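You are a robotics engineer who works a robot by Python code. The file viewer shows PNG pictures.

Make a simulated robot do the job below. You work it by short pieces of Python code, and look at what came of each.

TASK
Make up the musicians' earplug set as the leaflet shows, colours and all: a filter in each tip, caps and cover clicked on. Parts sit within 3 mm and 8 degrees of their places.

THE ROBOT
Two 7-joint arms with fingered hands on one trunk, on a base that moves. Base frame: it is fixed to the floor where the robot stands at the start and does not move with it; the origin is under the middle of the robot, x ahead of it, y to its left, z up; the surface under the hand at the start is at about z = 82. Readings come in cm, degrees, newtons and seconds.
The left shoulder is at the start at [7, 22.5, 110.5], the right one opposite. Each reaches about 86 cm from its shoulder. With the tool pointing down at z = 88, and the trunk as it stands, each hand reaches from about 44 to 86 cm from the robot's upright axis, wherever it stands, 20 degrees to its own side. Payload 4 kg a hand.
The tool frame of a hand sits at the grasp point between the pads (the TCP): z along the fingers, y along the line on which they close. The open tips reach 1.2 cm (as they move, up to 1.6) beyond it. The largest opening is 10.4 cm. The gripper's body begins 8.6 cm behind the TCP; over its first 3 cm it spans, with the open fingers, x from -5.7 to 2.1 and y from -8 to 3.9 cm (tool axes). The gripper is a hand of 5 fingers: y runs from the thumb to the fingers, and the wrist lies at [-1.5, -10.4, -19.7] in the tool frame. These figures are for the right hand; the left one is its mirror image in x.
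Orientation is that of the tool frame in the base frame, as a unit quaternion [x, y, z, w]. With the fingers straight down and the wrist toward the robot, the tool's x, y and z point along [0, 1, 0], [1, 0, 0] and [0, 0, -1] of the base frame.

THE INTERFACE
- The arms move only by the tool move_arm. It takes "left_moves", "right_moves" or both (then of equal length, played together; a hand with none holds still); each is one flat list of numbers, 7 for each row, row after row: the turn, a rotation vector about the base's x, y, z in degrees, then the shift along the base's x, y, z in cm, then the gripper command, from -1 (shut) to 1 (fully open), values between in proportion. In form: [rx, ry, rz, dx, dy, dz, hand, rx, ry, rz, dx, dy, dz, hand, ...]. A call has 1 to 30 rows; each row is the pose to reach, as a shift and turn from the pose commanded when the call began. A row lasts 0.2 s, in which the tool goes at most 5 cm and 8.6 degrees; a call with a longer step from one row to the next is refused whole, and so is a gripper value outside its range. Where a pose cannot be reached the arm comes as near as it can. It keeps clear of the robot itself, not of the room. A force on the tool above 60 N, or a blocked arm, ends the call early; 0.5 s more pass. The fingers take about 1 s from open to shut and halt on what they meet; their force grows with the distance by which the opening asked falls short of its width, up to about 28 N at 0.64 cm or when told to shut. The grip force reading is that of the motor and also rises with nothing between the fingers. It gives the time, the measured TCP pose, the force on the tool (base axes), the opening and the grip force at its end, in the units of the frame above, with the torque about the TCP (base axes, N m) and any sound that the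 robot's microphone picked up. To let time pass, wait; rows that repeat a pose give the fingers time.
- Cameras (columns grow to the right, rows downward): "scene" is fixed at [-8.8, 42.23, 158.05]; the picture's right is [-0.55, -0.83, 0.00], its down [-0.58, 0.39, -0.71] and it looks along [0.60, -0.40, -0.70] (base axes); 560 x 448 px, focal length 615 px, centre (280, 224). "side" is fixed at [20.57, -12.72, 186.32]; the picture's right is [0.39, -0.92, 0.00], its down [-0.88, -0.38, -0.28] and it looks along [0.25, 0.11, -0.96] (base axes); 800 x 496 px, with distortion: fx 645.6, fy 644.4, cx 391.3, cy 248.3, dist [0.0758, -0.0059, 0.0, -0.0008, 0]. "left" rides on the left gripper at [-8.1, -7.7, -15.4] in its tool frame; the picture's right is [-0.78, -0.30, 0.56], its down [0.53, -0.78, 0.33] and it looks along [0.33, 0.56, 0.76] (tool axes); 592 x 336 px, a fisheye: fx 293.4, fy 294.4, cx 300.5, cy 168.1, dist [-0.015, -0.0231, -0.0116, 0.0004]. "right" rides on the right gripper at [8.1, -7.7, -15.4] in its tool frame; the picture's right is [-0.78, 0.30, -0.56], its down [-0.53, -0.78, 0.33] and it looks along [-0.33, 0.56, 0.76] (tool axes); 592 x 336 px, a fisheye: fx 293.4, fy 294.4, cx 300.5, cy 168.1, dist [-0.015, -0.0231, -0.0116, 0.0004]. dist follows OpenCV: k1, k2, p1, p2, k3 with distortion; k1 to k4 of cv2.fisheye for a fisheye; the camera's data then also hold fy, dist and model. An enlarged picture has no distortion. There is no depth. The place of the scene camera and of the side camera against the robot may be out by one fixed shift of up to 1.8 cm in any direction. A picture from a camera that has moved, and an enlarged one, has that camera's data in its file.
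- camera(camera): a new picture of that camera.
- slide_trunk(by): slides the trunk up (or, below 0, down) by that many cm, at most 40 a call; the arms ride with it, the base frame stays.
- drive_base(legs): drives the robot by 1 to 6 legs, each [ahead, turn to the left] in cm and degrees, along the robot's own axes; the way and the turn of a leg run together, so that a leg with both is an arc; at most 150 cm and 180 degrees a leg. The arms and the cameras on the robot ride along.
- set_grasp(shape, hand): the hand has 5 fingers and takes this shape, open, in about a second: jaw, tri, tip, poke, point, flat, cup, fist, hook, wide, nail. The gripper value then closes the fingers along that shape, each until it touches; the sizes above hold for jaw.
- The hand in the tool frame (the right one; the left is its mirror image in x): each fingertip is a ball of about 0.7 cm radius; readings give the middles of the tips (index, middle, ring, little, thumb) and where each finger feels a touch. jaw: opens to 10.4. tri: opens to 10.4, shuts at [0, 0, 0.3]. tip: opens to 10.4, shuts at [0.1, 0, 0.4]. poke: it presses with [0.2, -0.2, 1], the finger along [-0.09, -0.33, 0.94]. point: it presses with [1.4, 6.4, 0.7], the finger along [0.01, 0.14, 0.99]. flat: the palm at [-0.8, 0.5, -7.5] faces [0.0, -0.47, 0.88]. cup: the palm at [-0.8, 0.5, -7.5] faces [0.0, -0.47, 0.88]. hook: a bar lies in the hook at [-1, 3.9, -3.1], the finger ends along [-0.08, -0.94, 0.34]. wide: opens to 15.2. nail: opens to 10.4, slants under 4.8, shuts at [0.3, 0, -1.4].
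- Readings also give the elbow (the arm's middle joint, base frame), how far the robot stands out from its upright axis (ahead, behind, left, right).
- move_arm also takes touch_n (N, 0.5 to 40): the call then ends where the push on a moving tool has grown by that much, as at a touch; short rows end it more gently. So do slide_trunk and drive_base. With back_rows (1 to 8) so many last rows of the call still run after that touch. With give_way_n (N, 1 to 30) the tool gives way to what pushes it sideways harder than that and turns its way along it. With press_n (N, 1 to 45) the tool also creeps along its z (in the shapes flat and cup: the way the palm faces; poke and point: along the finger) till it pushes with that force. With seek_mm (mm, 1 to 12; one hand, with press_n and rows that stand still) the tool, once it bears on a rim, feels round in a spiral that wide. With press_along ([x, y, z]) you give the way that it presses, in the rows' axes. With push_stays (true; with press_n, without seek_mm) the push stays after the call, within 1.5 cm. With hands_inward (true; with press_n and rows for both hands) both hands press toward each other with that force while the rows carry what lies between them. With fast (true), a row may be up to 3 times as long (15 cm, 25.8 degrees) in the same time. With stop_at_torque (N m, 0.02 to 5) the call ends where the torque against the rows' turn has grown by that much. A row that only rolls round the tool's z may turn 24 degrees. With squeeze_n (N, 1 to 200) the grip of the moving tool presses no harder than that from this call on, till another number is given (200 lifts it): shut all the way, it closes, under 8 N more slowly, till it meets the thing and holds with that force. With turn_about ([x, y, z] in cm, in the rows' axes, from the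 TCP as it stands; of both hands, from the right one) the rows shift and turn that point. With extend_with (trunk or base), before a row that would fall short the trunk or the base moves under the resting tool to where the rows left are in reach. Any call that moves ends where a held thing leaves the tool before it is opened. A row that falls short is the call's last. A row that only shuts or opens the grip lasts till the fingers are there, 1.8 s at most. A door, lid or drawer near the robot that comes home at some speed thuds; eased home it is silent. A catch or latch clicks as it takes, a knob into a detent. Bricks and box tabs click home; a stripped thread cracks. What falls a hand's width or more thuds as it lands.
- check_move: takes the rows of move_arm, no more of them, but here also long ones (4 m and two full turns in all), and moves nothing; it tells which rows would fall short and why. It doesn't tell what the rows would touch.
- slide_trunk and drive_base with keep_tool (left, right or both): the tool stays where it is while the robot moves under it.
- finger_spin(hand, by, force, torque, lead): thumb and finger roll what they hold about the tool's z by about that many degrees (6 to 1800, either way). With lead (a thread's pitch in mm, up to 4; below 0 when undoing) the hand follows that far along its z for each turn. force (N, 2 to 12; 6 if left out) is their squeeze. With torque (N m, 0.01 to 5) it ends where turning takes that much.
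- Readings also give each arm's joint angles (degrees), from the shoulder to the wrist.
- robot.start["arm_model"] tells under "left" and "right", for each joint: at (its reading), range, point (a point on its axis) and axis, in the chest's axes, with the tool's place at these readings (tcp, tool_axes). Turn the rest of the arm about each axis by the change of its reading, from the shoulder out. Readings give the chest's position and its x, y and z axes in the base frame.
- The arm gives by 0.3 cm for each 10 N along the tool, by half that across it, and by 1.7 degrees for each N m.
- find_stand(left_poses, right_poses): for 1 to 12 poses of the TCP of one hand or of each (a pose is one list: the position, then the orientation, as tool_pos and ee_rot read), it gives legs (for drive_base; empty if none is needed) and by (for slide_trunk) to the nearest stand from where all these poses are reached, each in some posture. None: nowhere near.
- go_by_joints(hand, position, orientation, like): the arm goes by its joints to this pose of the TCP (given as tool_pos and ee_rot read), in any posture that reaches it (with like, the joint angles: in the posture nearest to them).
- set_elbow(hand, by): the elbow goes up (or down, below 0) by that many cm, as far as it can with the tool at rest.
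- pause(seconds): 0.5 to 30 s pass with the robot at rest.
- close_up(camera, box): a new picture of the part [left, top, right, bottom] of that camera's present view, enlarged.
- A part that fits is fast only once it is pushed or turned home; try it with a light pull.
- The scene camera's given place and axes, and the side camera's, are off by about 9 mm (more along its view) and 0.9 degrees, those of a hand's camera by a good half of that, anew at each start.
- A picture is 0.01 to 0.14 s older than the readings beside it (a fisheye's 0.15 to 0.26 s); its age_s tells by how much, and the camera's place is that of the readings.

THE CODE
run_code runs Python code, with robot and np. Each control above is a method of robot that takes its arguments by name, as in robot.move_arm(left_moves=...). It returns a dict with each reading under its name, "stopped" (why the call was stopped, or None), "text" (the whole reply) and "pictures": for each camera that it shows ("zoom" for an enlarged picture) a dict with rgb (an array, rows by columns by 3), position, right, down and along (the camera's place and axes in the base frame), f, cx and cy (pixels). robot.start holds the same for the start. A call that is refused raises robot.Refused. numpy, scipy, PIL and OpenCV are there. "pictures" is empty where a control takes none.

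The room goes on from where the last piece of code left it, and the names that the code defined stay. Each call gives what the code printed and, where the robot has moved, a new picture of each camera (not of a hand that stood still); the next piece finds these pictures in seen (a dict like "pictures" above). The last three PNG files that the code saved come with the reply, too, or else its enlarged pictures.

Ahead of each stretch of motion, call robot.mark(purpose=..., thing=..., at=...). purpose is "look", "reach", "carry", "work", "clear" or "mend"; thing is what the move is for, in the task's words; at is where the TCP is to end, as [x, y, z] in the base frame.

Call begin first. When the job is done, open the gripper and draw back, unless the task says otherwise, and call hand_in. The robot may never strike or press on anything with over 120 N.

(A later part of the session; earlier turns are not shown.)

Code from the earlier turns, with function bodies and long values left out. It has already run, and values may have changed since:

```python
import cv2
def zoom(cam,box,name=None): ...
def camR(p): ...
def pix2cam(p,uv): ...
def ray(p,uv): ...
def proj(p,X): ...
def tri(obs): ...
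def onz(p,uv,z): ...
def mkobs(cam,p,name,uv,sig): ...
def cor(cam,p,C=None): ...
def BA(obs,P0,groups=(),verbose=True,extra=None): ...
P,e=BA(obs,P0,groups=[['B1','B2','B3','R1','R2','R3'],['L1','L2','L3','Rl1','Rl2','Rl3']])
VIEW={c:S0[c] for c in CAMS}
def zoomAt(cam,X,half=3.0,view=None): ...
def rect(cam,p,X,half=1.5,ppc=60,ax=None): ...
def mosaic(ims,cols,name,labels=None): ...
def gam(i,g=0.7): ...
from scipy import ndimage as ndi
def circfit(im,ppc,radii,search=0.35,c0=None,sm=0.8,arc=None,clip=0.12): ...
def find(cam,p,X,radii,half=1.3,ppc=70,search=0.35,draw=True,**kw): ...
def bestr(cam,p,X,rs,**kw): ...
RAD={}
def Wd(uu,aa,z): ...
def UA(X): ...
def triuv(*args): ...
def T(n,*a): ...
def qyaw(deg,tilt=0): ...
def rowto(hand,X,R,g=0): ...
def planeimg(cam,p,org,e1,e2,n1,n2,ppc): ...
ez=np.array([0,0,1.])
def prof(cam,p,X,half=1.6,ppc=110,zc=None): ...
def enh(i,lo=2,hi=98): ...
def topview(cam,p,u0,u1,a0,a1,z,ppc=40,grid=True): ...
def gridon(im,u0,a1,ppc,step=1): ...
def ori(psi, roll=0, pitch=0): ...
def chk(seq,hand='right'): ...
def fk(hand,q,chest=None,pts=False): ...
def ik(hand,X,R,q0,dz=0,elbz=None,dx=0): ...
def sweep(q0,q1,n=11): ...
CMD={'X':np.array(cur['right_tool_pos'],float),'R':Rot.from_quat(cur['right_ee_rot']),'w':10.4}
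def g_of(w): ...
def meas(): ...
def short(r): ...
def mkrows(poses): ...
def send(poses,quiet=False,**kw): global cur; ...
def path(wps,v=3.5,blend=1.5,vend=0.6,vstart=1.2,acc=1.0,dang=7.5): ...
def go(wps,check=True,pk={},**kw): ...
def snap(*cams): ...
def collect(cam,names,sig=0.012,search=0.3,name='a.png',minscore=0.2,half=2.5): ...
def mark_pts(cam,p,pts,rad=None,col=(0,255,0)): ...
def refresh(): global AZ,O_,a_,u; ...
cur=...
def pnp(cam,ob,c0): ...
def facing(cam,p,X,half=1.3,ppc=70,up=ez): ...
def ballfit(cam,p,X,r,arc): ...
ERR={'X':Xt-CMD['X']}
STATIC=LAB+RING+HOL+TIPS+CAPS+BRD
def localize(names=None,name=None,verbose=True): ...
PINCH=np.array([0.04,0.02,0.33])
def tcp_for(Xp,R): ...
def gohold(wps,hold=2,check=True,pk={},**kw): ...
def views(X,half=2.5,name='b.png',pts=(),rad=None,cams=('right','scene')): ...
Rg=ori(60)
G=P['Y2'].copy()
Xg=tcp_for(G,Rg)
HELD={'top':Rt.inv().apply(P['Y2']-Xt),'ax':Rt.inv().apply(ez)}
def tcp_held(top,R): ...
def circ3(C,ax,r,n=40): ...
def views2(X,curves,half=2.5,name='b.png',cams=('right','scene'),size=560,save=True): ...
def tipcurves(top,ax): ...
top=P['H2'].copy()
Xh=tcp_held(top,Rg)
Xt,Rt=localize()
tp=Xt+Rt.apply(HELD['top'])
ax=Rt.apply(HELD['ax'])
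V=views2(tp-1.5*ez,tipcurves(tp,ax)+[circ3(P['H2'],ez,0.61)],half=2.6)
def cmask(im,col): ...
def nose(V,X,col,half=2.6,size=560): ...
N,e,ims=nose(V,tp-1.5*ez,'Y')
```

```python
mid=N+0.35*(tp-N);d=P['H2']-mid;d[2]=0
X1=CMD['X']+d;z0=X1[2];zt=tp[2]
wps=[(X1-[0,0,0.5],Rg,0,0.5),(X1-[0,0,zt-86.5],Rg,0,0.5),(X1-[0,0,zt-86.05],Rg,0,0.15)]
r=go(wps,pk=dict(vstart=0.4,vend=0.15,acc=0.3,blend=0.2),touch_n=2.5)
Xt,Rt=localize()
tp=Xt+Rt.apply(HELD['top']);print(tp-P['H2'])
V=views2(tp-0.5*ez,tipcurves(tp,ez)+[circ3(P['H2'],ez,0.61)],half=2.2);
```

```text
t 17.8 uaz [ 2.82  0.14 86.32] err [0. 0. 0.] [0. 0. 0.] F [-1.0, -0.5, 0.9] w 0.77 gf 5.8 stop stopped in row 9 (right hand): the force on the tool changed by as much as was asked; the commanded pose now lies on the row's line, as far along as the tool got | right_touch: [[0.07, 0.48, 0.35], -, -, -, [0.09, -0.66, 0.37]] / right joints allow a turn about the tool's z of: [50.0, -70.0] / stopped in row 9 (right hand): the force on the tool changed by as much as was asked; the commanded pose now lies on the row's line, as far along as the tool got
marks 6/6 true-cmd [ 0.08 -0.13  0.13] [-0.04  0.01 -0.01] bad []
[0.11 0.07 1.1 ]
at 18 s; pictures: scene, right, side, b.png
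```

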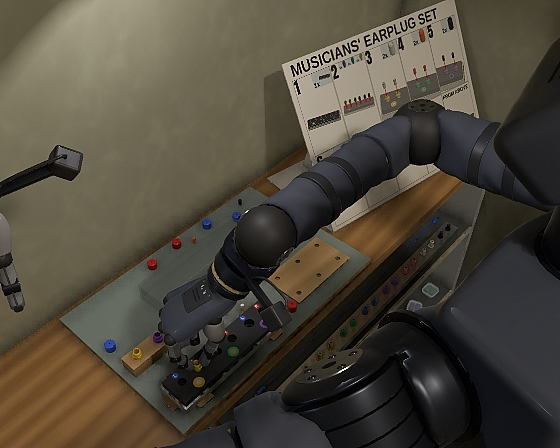

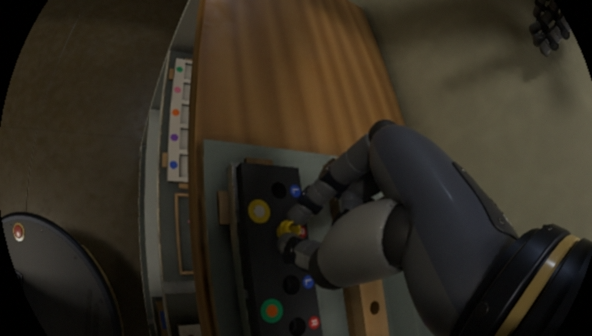

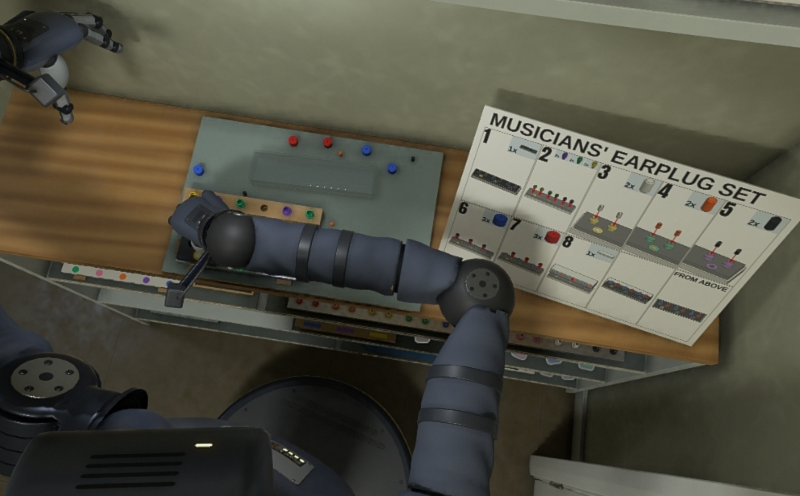

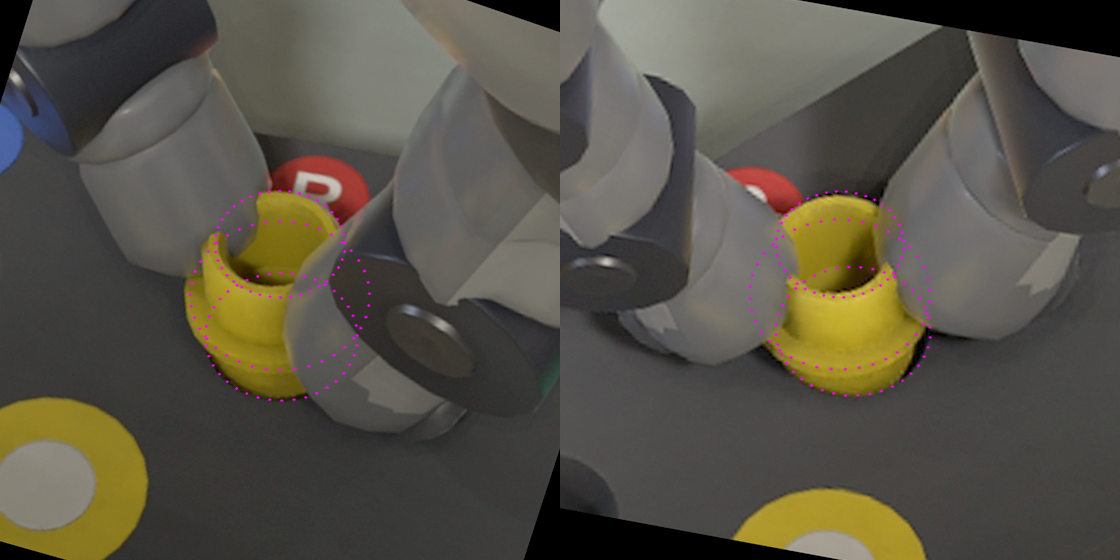

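```python
CMD['R']=Rg
def send(poses,quiet=False,**kw):
    global cur
    r=robot.move_arm(right_moves=mkrows(poses),**kw); cur=r
    if r['stopped'] or any(k in kw for k in ('press_n','give_way_n')):
        same=all(np.degrees((p[1]*CMD['R'].inv()).magnitude())<0.01 for p in poses)
        Xm,Rm=meas(); CMD['X']=Xm; CMD['w']=poses[-1][2]
        if not same: CMD['R']=Rm
    else: CMD['X'],CMD['R'],CMD['w']=np.array(poses[-1][0],float),poses[-1][1],poses[-1][2]
    for c,p in r['pictures'].items(): VIEW[c]=p
    if not quiet: short(r)
    return r
def short(r):
    X,R=meas()
    extra=[l for l in r['text'].split('\n') if not l.startswith(('left_','time','right_tool','right_ee','right_force:','right_moment','right_grip','right_grasp','right_shape','right_fingertips','right_joint','right_elbow','trunk','robot x','stands','chest','right joints allow','stopped in'))]
    print('t',r['time'],'uaz',UA(X),'F',r['right_force'],'w',r['right_grip_width'],'gf',r['right_grasp_force'],'stop',(r['stopped'] or '')[:90],'|',' / '.join(extra))
def fl(X): return [round(float(x),2) for x in X]
def release(w,thing):
    robot.mark(purpose='clear',thing=thing,at=fl(CMD['X']))
    send([(CMD['X'].copy(),CMD['R'],w)],quiet=True)
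def reach(G,R,w,thing,zc=88.6,hold=2,via=()):
    Xg=tcp_for(G,R);X0=CMD['X'].copy();up=X0.copy();up[2]=max(zc,X0[2]+0.3);ov=Xg.copy();ov[2]=zc
    robot.mark(purpose='reach',thing=thing,at=fl(Xg))
    gohold([(up,CMD['R'],CMD['w'],1.5)]+list(via)+[(ov,R,w),(Xg,R,w,1.2)],hold=hold,pk=dict(vstart=0.7,vend=0.35,acc=0.7,blend=1.0))
    Xt,Rt=localize()
    e=Rt.inv().apply(Xt+Rt.apply(PINCH)-G);print('pinch - target (tool axes)',e);return e
def rimcheck(X,cams=('right','scene','left'),radii=(0.42,0.5),name='c.png'):
    rays=[];ims=[]
    for c in cams:
        q=cor(c,VIEW[c]);uv=proj(q,X)[0];H,W=VIEW[c]['rgb'].shape[:2]
        if not(5<uv[0]<W-5 and 5<uv[1]<H-5): continue
        p=zoomAt(c,X,2.5);Xw,uv,s,v=find(c,p,X,list(radii),half=1.2,ppc=80,search=0.3);ims.append(v)
        if s>0.2: d=Xw-q['position'];rays.append((q['position'],d/np.linalg.norm(d)))
    if name: mosaic(ims,len(ims),name)
    return tri(rays) if len(rays)>1 else (None,None)
release(2.0,'yellow tip')
STATIC.remove('H2')
G=P['Y1'].copy();G[2]=86.13
reach(G,Rg,2.0,'yellow tip')
X,e=rimcheck(P['H2']+1.14*ez);print(None if X is None else X-P['H2'],e)
V=views2(G,tipcurves(P['Y1'],ez),half=2.2);
```

```text
t 21.4 uaz [-1.42  7.62 86.22] F [1.0, 0.4, 2.2] w 2.12 gf 0.1 stop  | right_mean force: [0.82, 0.04, 1.45] / right_touch: [[0.36, 1.85, 1.21], -, -, -, -]
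marks 5/5 true-cmd [ 0.05 -0.14  0.08] [-0.05  0.01  0.14] bad []
pinch - target (tool axes) [ 0.02 -0.01  0.06]
[-0.01  0.01  1.16] [0.008617775411387491, 0.01029091288271268, 0.002391351724230877]
at 21 s; pictures: scene, right, side, c.png, b.png
```

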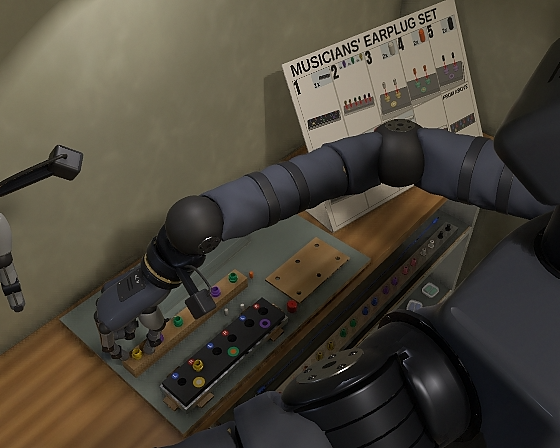

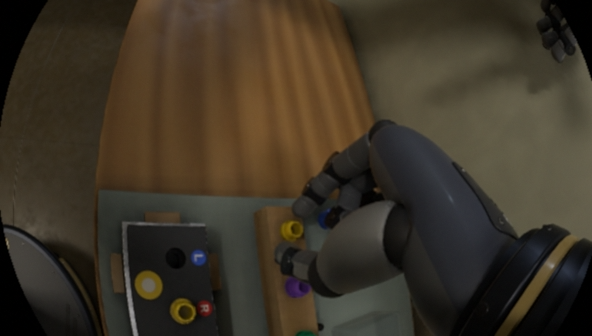

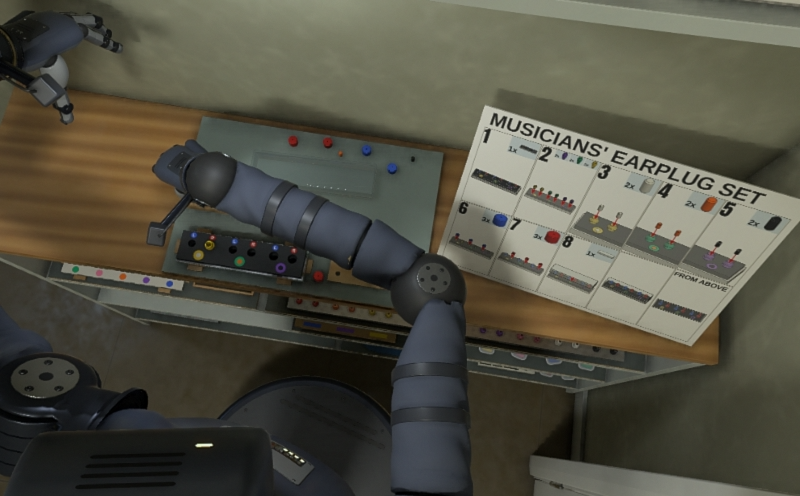

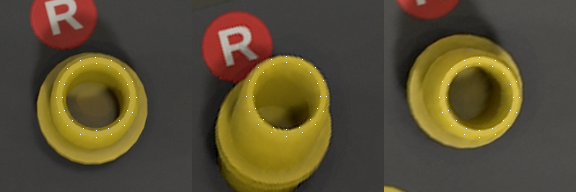

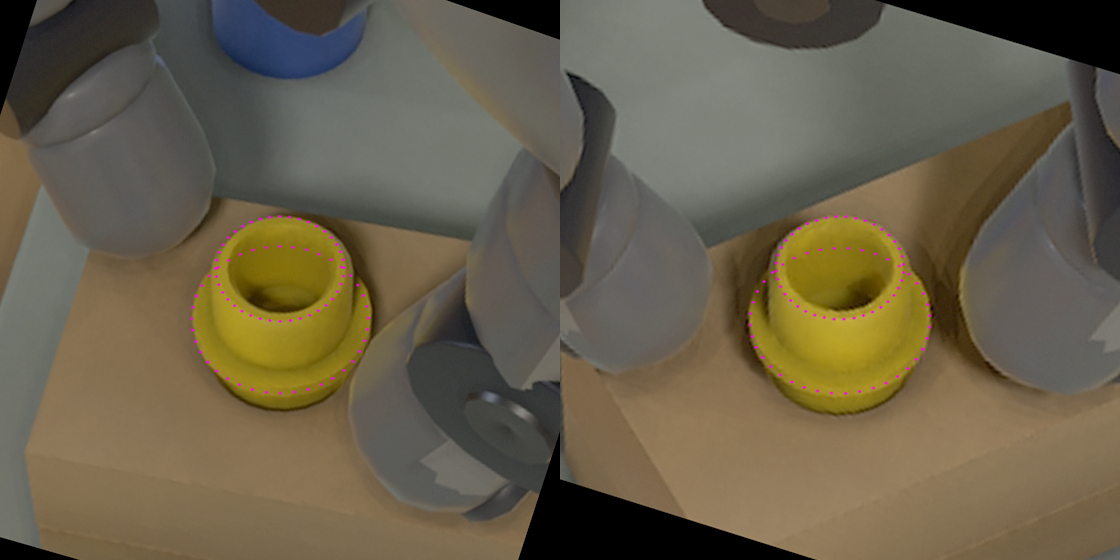

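```python
TOPZ=P['H2'][2]+1.16
P['T2']=P['H2']+1.16*ez;RAD['T2']=[0.42,0.5];STATIC.append('T2')
def grasp(k,G,R,sq,top=None):
    Xg=tcp_for(G,R)
    send([(Xg,R,CMD['w']),(Xg,R,0),(Xg,R,0)],squeeze_n=sq)
    if k in STATIC: STATIC.remove(k)
    Xt,Rt=localize()
    top=P[k] if top is None else top
    HELD['top']=Rt.inv().apply(top-Xt);HELD['ax']=Rt.inv().apply(ez);print('held top',HELD['top'])
def carry_tip(k,h,R,thing):
    top=P[h].copy();top[2]=P[k][2]+2.2
    Xh=tcp_held(top,R)
    robot.mark(purpose='carry',thing=thing,at=fl(Xh-[0,0,2.2]))
    gohold([(CMD['X']+[0,0,3.7],CMD['R'],0,1.5),(Xh+[0,0,1.4],R,0),(Xh,R,0)],pk=dict(vstart=0.5,vend=0.4,acc=0.7,blend=1.2))
    Xt,Rt=localize()
    tp=Xt+Rt.apply(HELD['top']);ax=Rt.apply(HELD['ax'])
    V=views2(tp-1.5*ez,tipcurves(tp,ax)+[circ3(P[h],ez,RAD[h][0])],half=2.6,name='a.png')
    N,e,ims=nose(V,tp-1.5*ez,k[0]);print('nose-hole',N-P[h],np.round(e,3),'top-nose',tp-N)
    return tp,N,e
def insert_tip(h,tp,N):
    mid=N+0.35*(tp-N);d=P[h]-mid;d[2]=0;R=CMD['R']
    X1=CMD['X']+d;zt=tp[2]
    go([(X1-[0,0,0.4],R,0,0.5),(X1-[0,0,zt-86.55],R,0,0.5),(X1-[0,0,zt-86.15],R,0,0.15)],pk=dict(vstart=0.4,vend=0.15,acc=0.3,blend=0.2),touch_n=2.5)
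    if h in STATIC: STATIC.remove(h)
    Xt,Rt=localize()
    tp=Xt+Rt.apply(HELD['top']);print('top-hole',tp-P[h])
    views2(tp-0.5*ez,tipcurves(tp,ez)+[circ3(P[h],ez,RAD[h][0])],half=2.2,name='b.png');return tp
G[2]=86.17
grasp('Y1',G,Rg,4)
tp,N,e=carry_tip('Y1','H1',Rg,'yellow tip')
```

```text
t 22.9 uaz [-1.46  7.76 86.44] F [-0.2, 0.3, 1.3] w 0.64 gf 4.6 stop  | right_mean force: [-0.24, 0.22, 0.48] / right_touch: [[0.19, 0.53, 0.66], -, -, -, [0.13, -0.64, 0.39]]
marks 5/5 true-cmd [ 0.11 -0.17  0.06] [-0.06 -0.    0.11] bad []
held top [0.1  0.04 0.19]
t 25.0 uaz [-0.02 -0.17 88.48] F [0.2, -0.6, 0.5] w 0.77 gf 3.9 stop  | right_mean force: [0.23, 0.17, 0.48] / right_touch: [[0.1, 0.47, 0.55], -, -, -, [0.09, -0.59, 0.31]]
marks 5/6 true-cmd [-0.08 -0.27 -0.03] [-0.11  0.06  0.12] bad [('Rl1', 0.59)]
nose-hole [-0.22 -0.23  0.73] [0.04 0.04] top-nose [0.03 0.13 2.52]
at 25 s; pictures: scene, right, side, a.png
```

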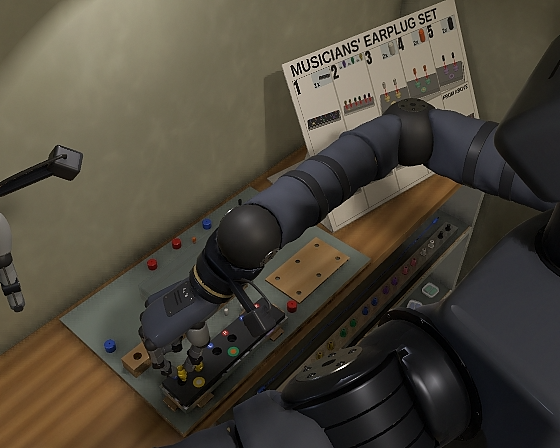

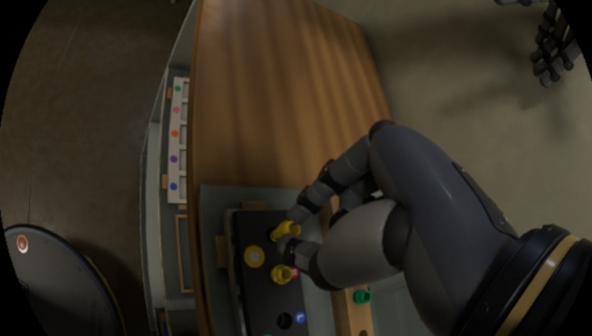

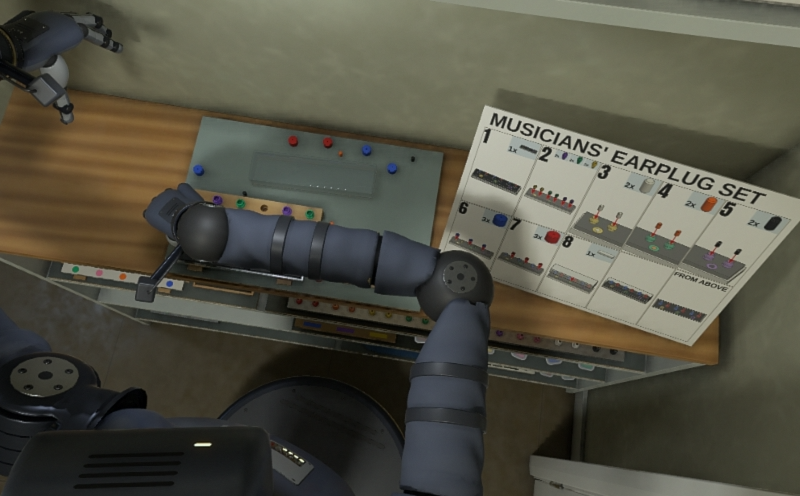

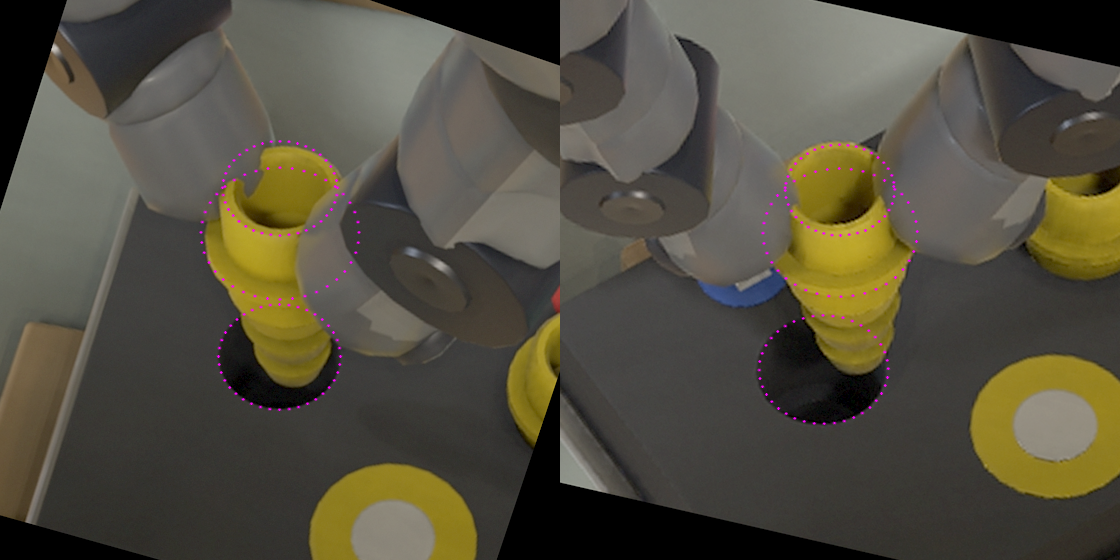

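```python
def nose(V,X,col,half=2.6,size=560,z=None):
    rays=[];ims=[]
    for c,p in V.items():
        ppc=size/2/half;im,e1,e2=facing(c,p,X,half,ppc);n=im.shape[0];m=cmask(im,col)
        lab,_=ndi.label(m);k=lab[n//2-10:n//2+10,n//2-10:n//2+10];m=lab==np.bincount(k[k>0]).argmax()
        ys=np.where(m.any(1))[0];yb=ys.max()
        rows=range(yb-int(0.45*ppc),yb-int(0.1*ppc));xm=np.mean([(np.where(m[y])[0].min()+np.where(m[y])[0].max())/2 for y in rows])
        Xw=X+(xm-(n-1)/2)/ppc*e1+(yb-0.35*ppc-(n-1)/2)/ppc*e2;o=cor(c,p)['position'];d=Xw-o;rays.append((o,d/np.linalg.norm(d)))
    z=X[2]+1.5-2.38 if z is None else z
    Ns=[o+d*(z-o[2])/d[2] for o,d in rays];N=np.mean(Ns,0)
    return N,[float(np.linalg.norm(x-N)) for x in Ns],ims
V=views2(tp-1.5*ez,[],half=2.6,name='a.png');N,e,_=nose(V,tp-1.5*ez,'Y');print(N-P['H1'],e,tp-N)
tp=insert_tip('H1',tp,N)
if abs(tp[2]-TOPZ)<0.2:
    release(2.0,'yellow tip')
    G=P['G1'].copy();G[2]=86.2
    reach(G,Rg,2.0,'green tip')
    X,e=rimcheck(P['H1']+1.16*ez);print(None if X is None else X-P['H1'],e)
```

```text
[-0.29 -0.26  0.88] [0.05999069886382517, 0.05999069886382992] [0.1  0.16 2.38]
t 27.4 uaz [-0.12  0.13 86.5 ] F [-0.7, 0.8, 0.6] w 0.84 gf 4.0 stop stopped in row 8 (right hand): the force on the tool changed by as much as was asked; the  | right_touch: [[0.17, 0.37, 0.46], -, -, -, [0.03, -0.68, 0.48]]
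marks 4/4 true-cmd [ 0.1  -0.02  0.12] [ 0.11 -0.1   0.23] bad []
top-hole [0.11 0.19 1.28]
t 31.1 uaz [ 6.21  7.74 86.43] F [0.0, -0.8, 0.1] w 2.22 gf 0.0 stop  | right_mean force: [0.41, 0.22, 0.16]
marks 12/12 true-cmd [ 0.2  -0.01  0.11] [-0.1   0.03  0.22] bad []
pinch - target (tool axes) [-0.1   0.04  0.  ]
[0.09 0.08 1.27] [0.027554568341603542, 0.011530625260036773, 0.017685387492024515]
at 31 s; pictures: scene, right, side, a.png, b.png, c.png
```

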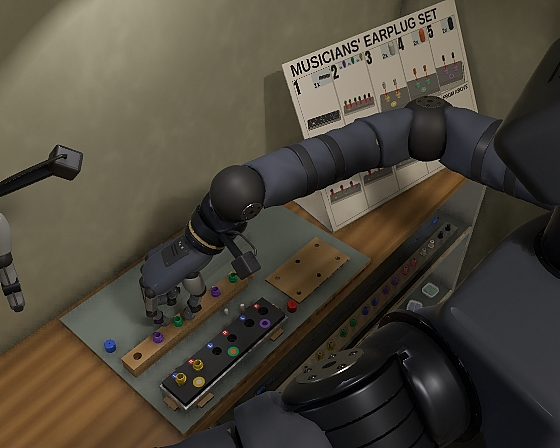

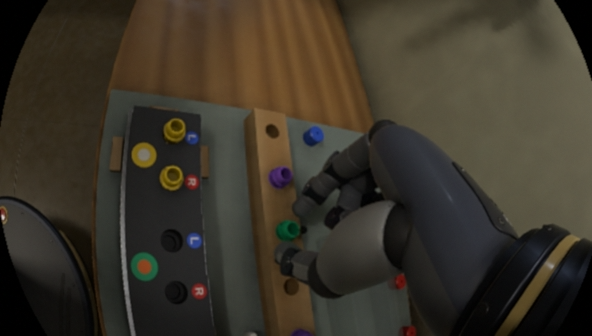

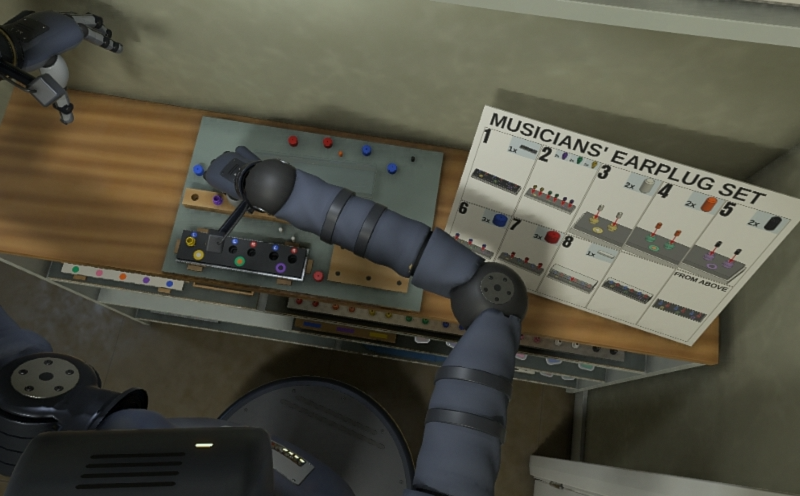

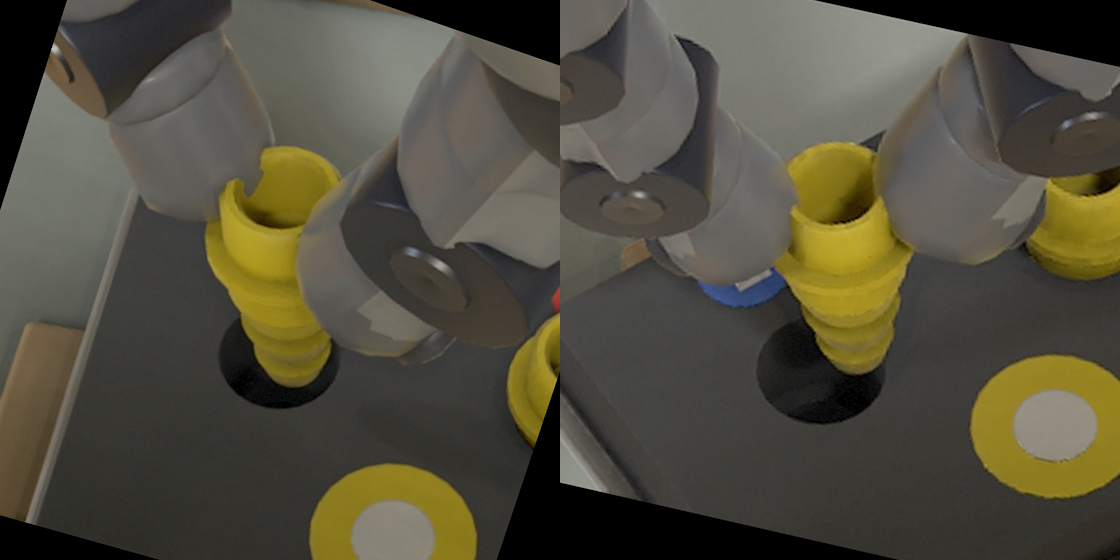

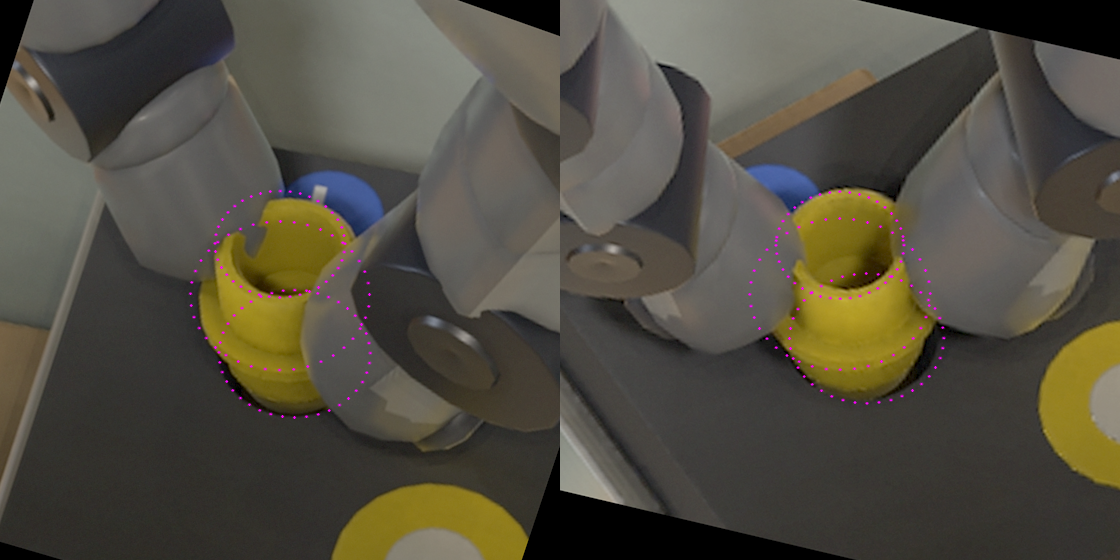

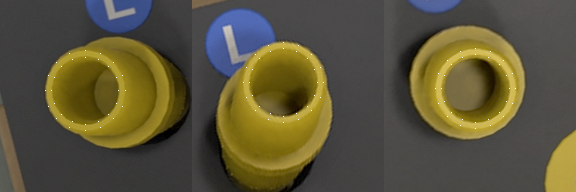

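```python
Rg=ori(60,0,3)
G[2]=86.17
grasp('G1',G,Rg,4)
tp,N,e=carry_tip('G1','H3',Rg,'green tip')
```

```text
t 32.7 uaz [ 6.07  7.68 86.45] F [0.6, 0.3, 1.2] w 0.8 gf 4.3 stop  | right_mean force: [0.13, 0.23, 0.83] / right_touch: [[0.13, 0.42, 0.53], -, -, -, [0.1, -0.75, 0.43]]
marks 11/11 true-cmd [0.17 0.05 0.09] [-0.02 -0.02  0.2 ] bad []
held top [-0.01 -0.02  0.18]
t 34.8 uaz [ 6.38  0.1  88.52] F [-0.3, -0.4, -0.1] w 0.63 gf 3.8 stop  | right_mean force: [-0.5, -0.13, 0.4] / right_touch: [[0.13, 0.35, 0.42], -, -, -, [0.13, -0.72, 0.4]]
marks 9/9 true-cmd [0.19 0.07 0.14] [-0.2  -0.05  0.19] bad []
nose-hole [-0.04  0.09  1.01] [0.02 0.02] top-nose [ 0.07 -0.06  2.38]
at 35 s; pictures: scene, right, side, a.png
```

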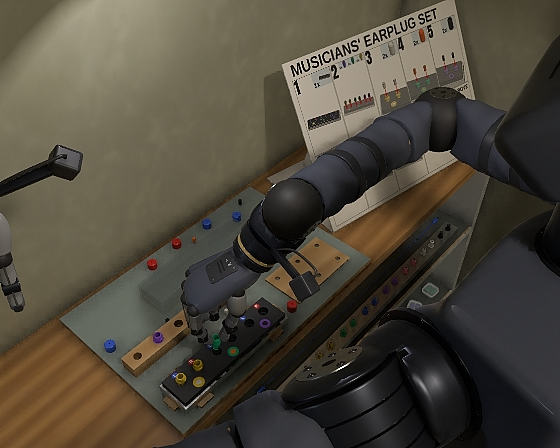

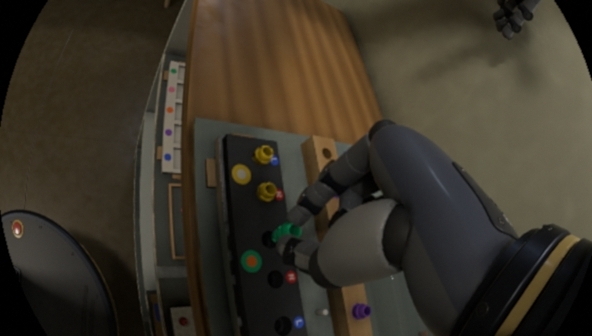

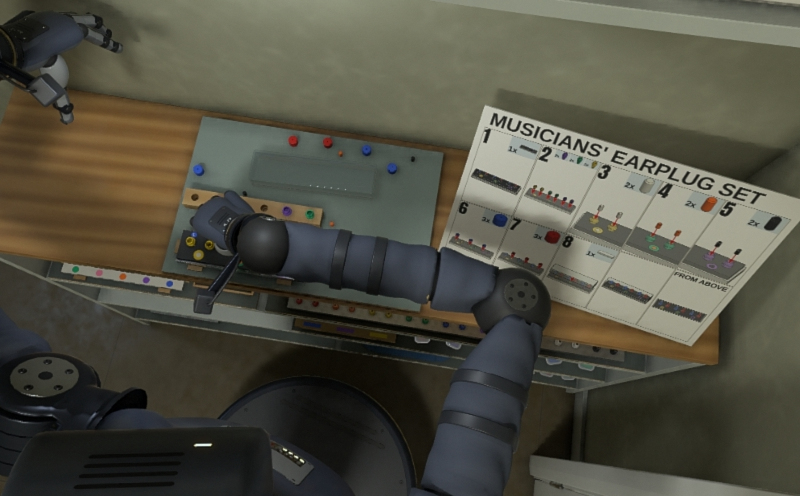

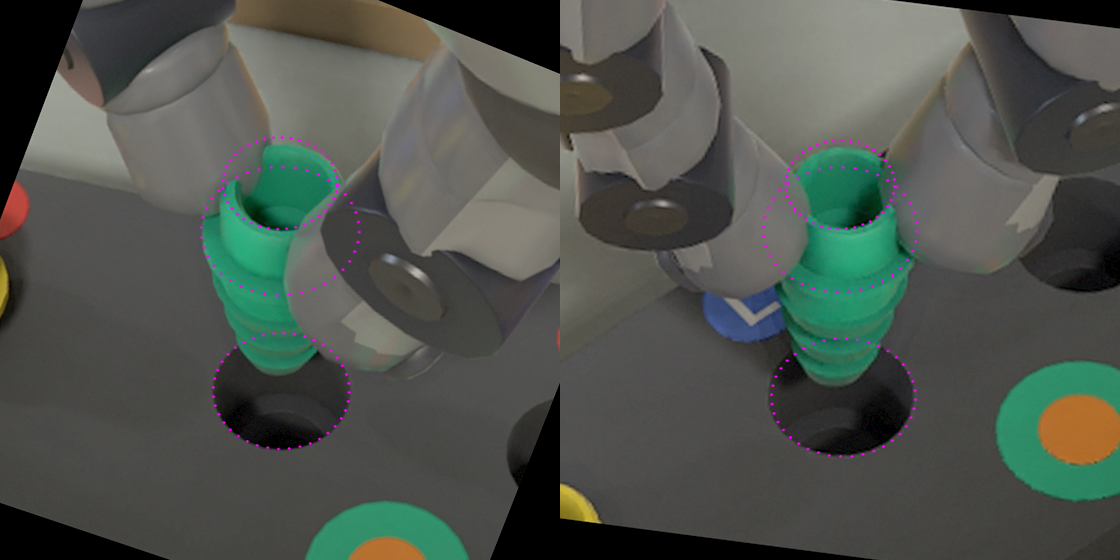

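```python
def insert_tip(h,tp,N):
    R=CMD['R'];d0=P[h]-(N+0.3*(tp-N));d0[2]=0;d1=P[h]-(N+0.75*(tp-N));d1[2]=0;X0=CMD['X'].copy();zt=tp[2]
    go([(X0+d0-[0,0,0.4],R,0,0.5),(X0+d1-[0,0,zt-86.6],R,0,0.5),(X0+d1-[0,0,zt-86.15],R,0,0.15)],pk=dict(vstart=0.4,vend=0.15,acc=0.3,blend=0.2),touch_n=2.5)
    if h in STATIC: STATIC.remove(h)
    Xt,Rt=localize()
    tp=Xt+Rt.apply(HELD['top']);print('top-hole',tp-P[h])
    views2(tp-0.5*ez,tipcurves(tp,ez)+[circ3(P[h],ez,RAD[h][0])],half=2.2,name='b.png');return tp
def seated(h):
    X,e=rimcheck(P[h]+1.16*ez);print(h,'rim',None if X is None else X-P[h],e if e is None else np.round(e,3))
    if X is not None: P['T'+h[1]]=X;RAD['T'+h[1]]=[0.42,0.5]
tp=insert_tip('H3',tp,N)
if abs(tp[2]-TOPZ)<0.12:
    release(2.0,'green tip')
    Rg=ori(60,0,2)
    G=P['G2'].copy();G[2]=86.19
    e=reach(G,Rg,2.0,'green tip');seated('H3')
    if np.linalg.norm(e)<0.35:
        G[2]=86.17;grasp('G2',G,Rg,4)
        tp,N,e=carry_tip('G2','H4',Rg,'green tip')
```

```text
t 37.2 uaz [ 6.54 -0.1  86.53] F [0.6, 0.4, 2.5] w 0.49 gf 4.1 stop stopped in row 8 (right hand): the force on the tool changed by as much as was asked; the  | right_touch: [[0.12, 0.56, 0.49], -, -, -, [0.13, -0.57, 0.42]]
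marks 7/7 true-cmd [ 0.07 -0.02 -0.04] [-0.28  0.35  0.28] bad []
top-hole [-0.03 -0.03  1.16]
t 41.2 uaz [17.48  7.63 86.37] F [0.8, -0.9, 1.3] w 2.1 gf 0.1 stop  | right_mean force: [-0.29, 0.1, 0.62] / right_touch: [-, -, -, -, [0.34, -2.05, 1.2]]
marks 17/18 true-cmd [ 0.02 -0.07 -0.08] [0.1  0.23 0.19] bad [('B1', 0.03)]
pinch - target (tool axes) [ 0.04 -0.06  0.04]
H3 rim [-0.04 -0.02  1.14] [0.02 0.01 0.01]
t 42.9 uaz [17.37  7.62 86.53] F [-0.6, 2.0, 1.7] w 0.17 gf 3.9 stop  | right_mean force: [-0.03, 0.17, 0.17] / right_touch: [[0.01, 0.53, 0.51], -, -, -, [-0.02, -0.47, 0.45]]
marks 18/18 true-cmd [-0.02 -0.07  0.02] [-0.18  0.41  0.18] bad []
held top [-0.01  0.04  0.31]
t 45.4 uaz [ 9.53  0.14 88.71] F [-0.4, 0.0, 0.8] w 0.16 gf 4.0 stop  | right_mean force: [-0.07, -0.1, -0.36] / right_touch: [[0.01, 0.53, 0.49], -, -, -, [-0.01, -0.5, 0.43]]
marks 12/12 true-cmd [ 0.07 -0.07 -0.05] [-0.28  0.16  0.14] bad []
nose-hole [ 0.04 -0.06  0.89] [0.04 0.04] top-nose [0.05 0.06 2.38]
at 45 s; pictures: scene, right, side, b.png, c.png, a.png
```

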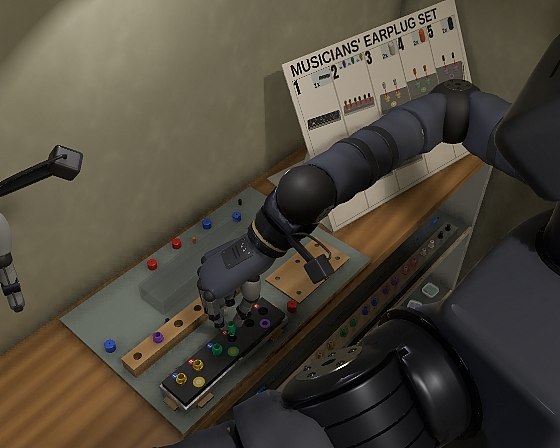

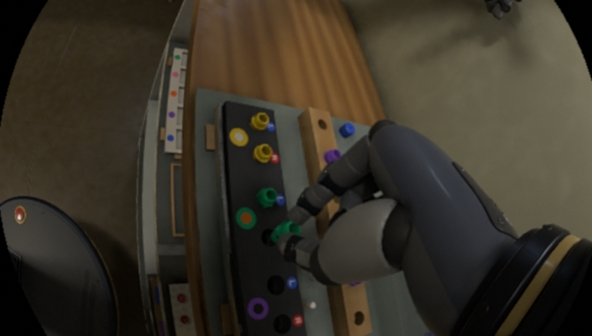

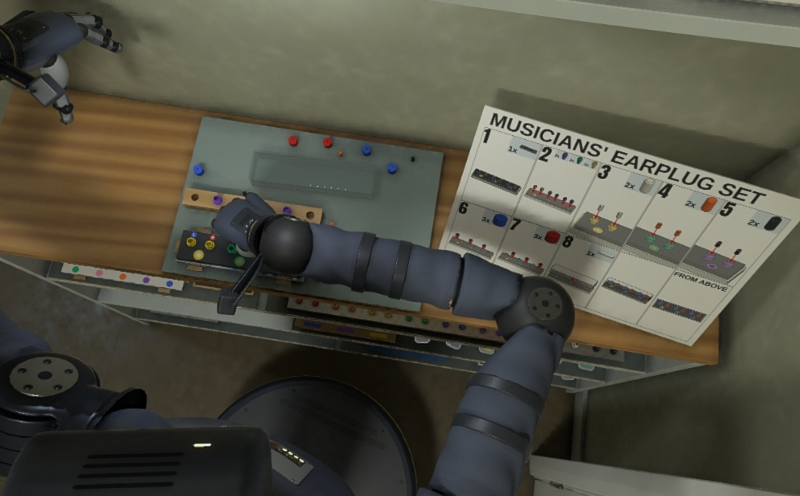

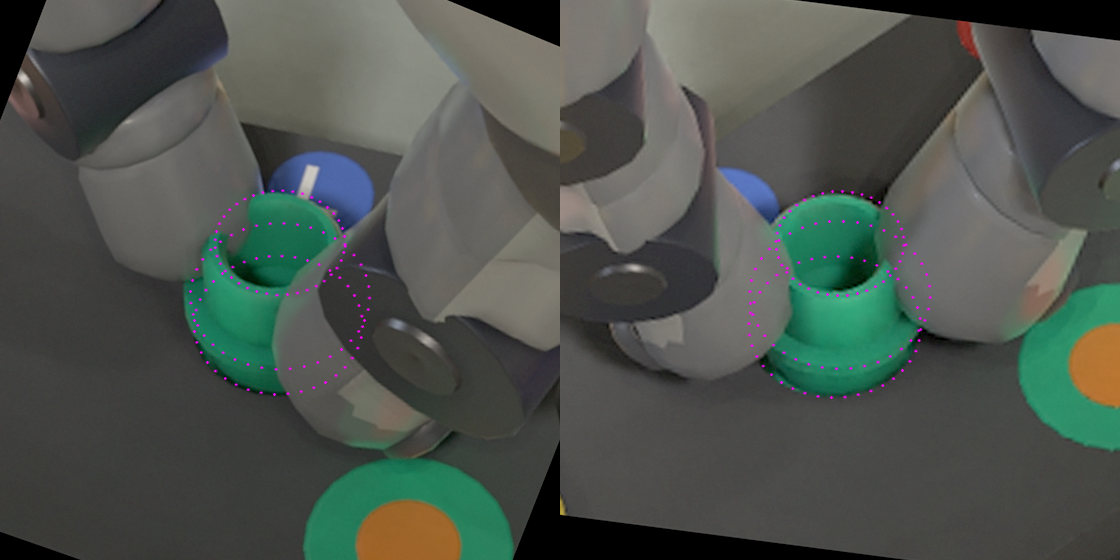

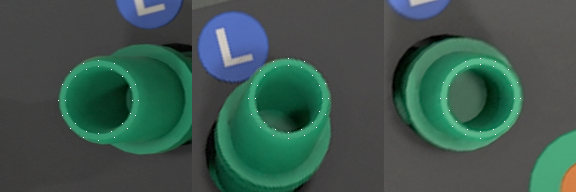

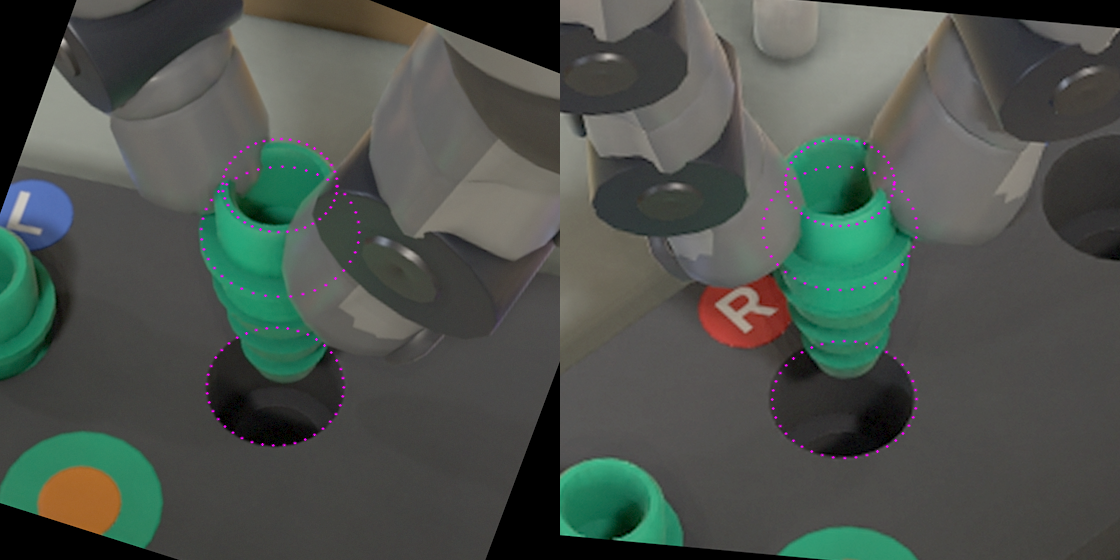

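```python
tp=insert_tip('H4',tp,N)
if abs(tp[2]-TOPZ)<0.12:
    release(2.0,'green tip')
    G=P['P1'].copy();G[2]=86.24
    e=reach(G,Rg,2.0,'purple tip');seated('H4')
    if np.linalg.norm(e)<0.35:
        G[2]=86.19;grasp('P1',G,Rg,4)
        tp,N,e=carry_tip('P1','H5',Rg,'purple tip')
```

```text
t 47.3 uaz [ 9.59 -0.01 86.47] F [0.4, 0.4, 2.3] w 0.16 gf 4.0 stop  | right_touch: [[0.04, 0.51, 0.49], -, -, -, [0.04, -0.59, 0.46]]
marks 10/10 true-cmd [ 0.12 -0.12  0.08] [-0.29  0.2   0.13] bad []
top-hole [ 0.06 -0.04  1.13]
t 51.2 uaz [ 2.35  7.58 86.52] F [0.2, 0.5, -0.1] w 2.01 gf 0.0 stop  | right_mean force: [0.13, 0.1, -0.16]
marks 6/6 true-cmd [ 0.03 -0.12  0.06] [-0.15  0.35  0.2 ] bad []
pinch - target (tool axes) [ 0.09 -0.02  0.01]
H4 rim [-0.03 -0.05  1.15] [0. 0.]
t 52.9 uaz [ 2.42  7.73 86.5 ] F [0.4, -0.4, 0.5] w 0.57 gf 3.7 stop  | right_mean force: [0.09, -0.44, 0.33] / right_touch: [[0.21, 0.58, 0.39], -, -, -, [0.11, -0.47, 0.52]]
marks 6/6 true-cmd [ 0.09 -0.15  0.09] [-0.14  0.32  0.16] bad []
held top [0.1  0.04 0.26]
t 55.4 uaz [13.14  0.13 88.43] F [-0.4, 0.1, -0.2] w 0.6 gf 4.5 stop  | right_mean force: [-0.18, 0.45, -0.33] / right_touch: [[0.08, 0.61, 0.41], -, -, -, [0.09, -0.38, 0.37]]
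marks 11/11 true-cmd [ 0.04 -0.04 -0.13] [-0.23  0.24  0.14] bad []
nose-hole [-0.06  0.26  0.74] [0.06 0.06] top-nose [ 0.01 -0.15  2.38]
at 55 s; pictures: scene, right, side, b.png, c.png, a.png
```

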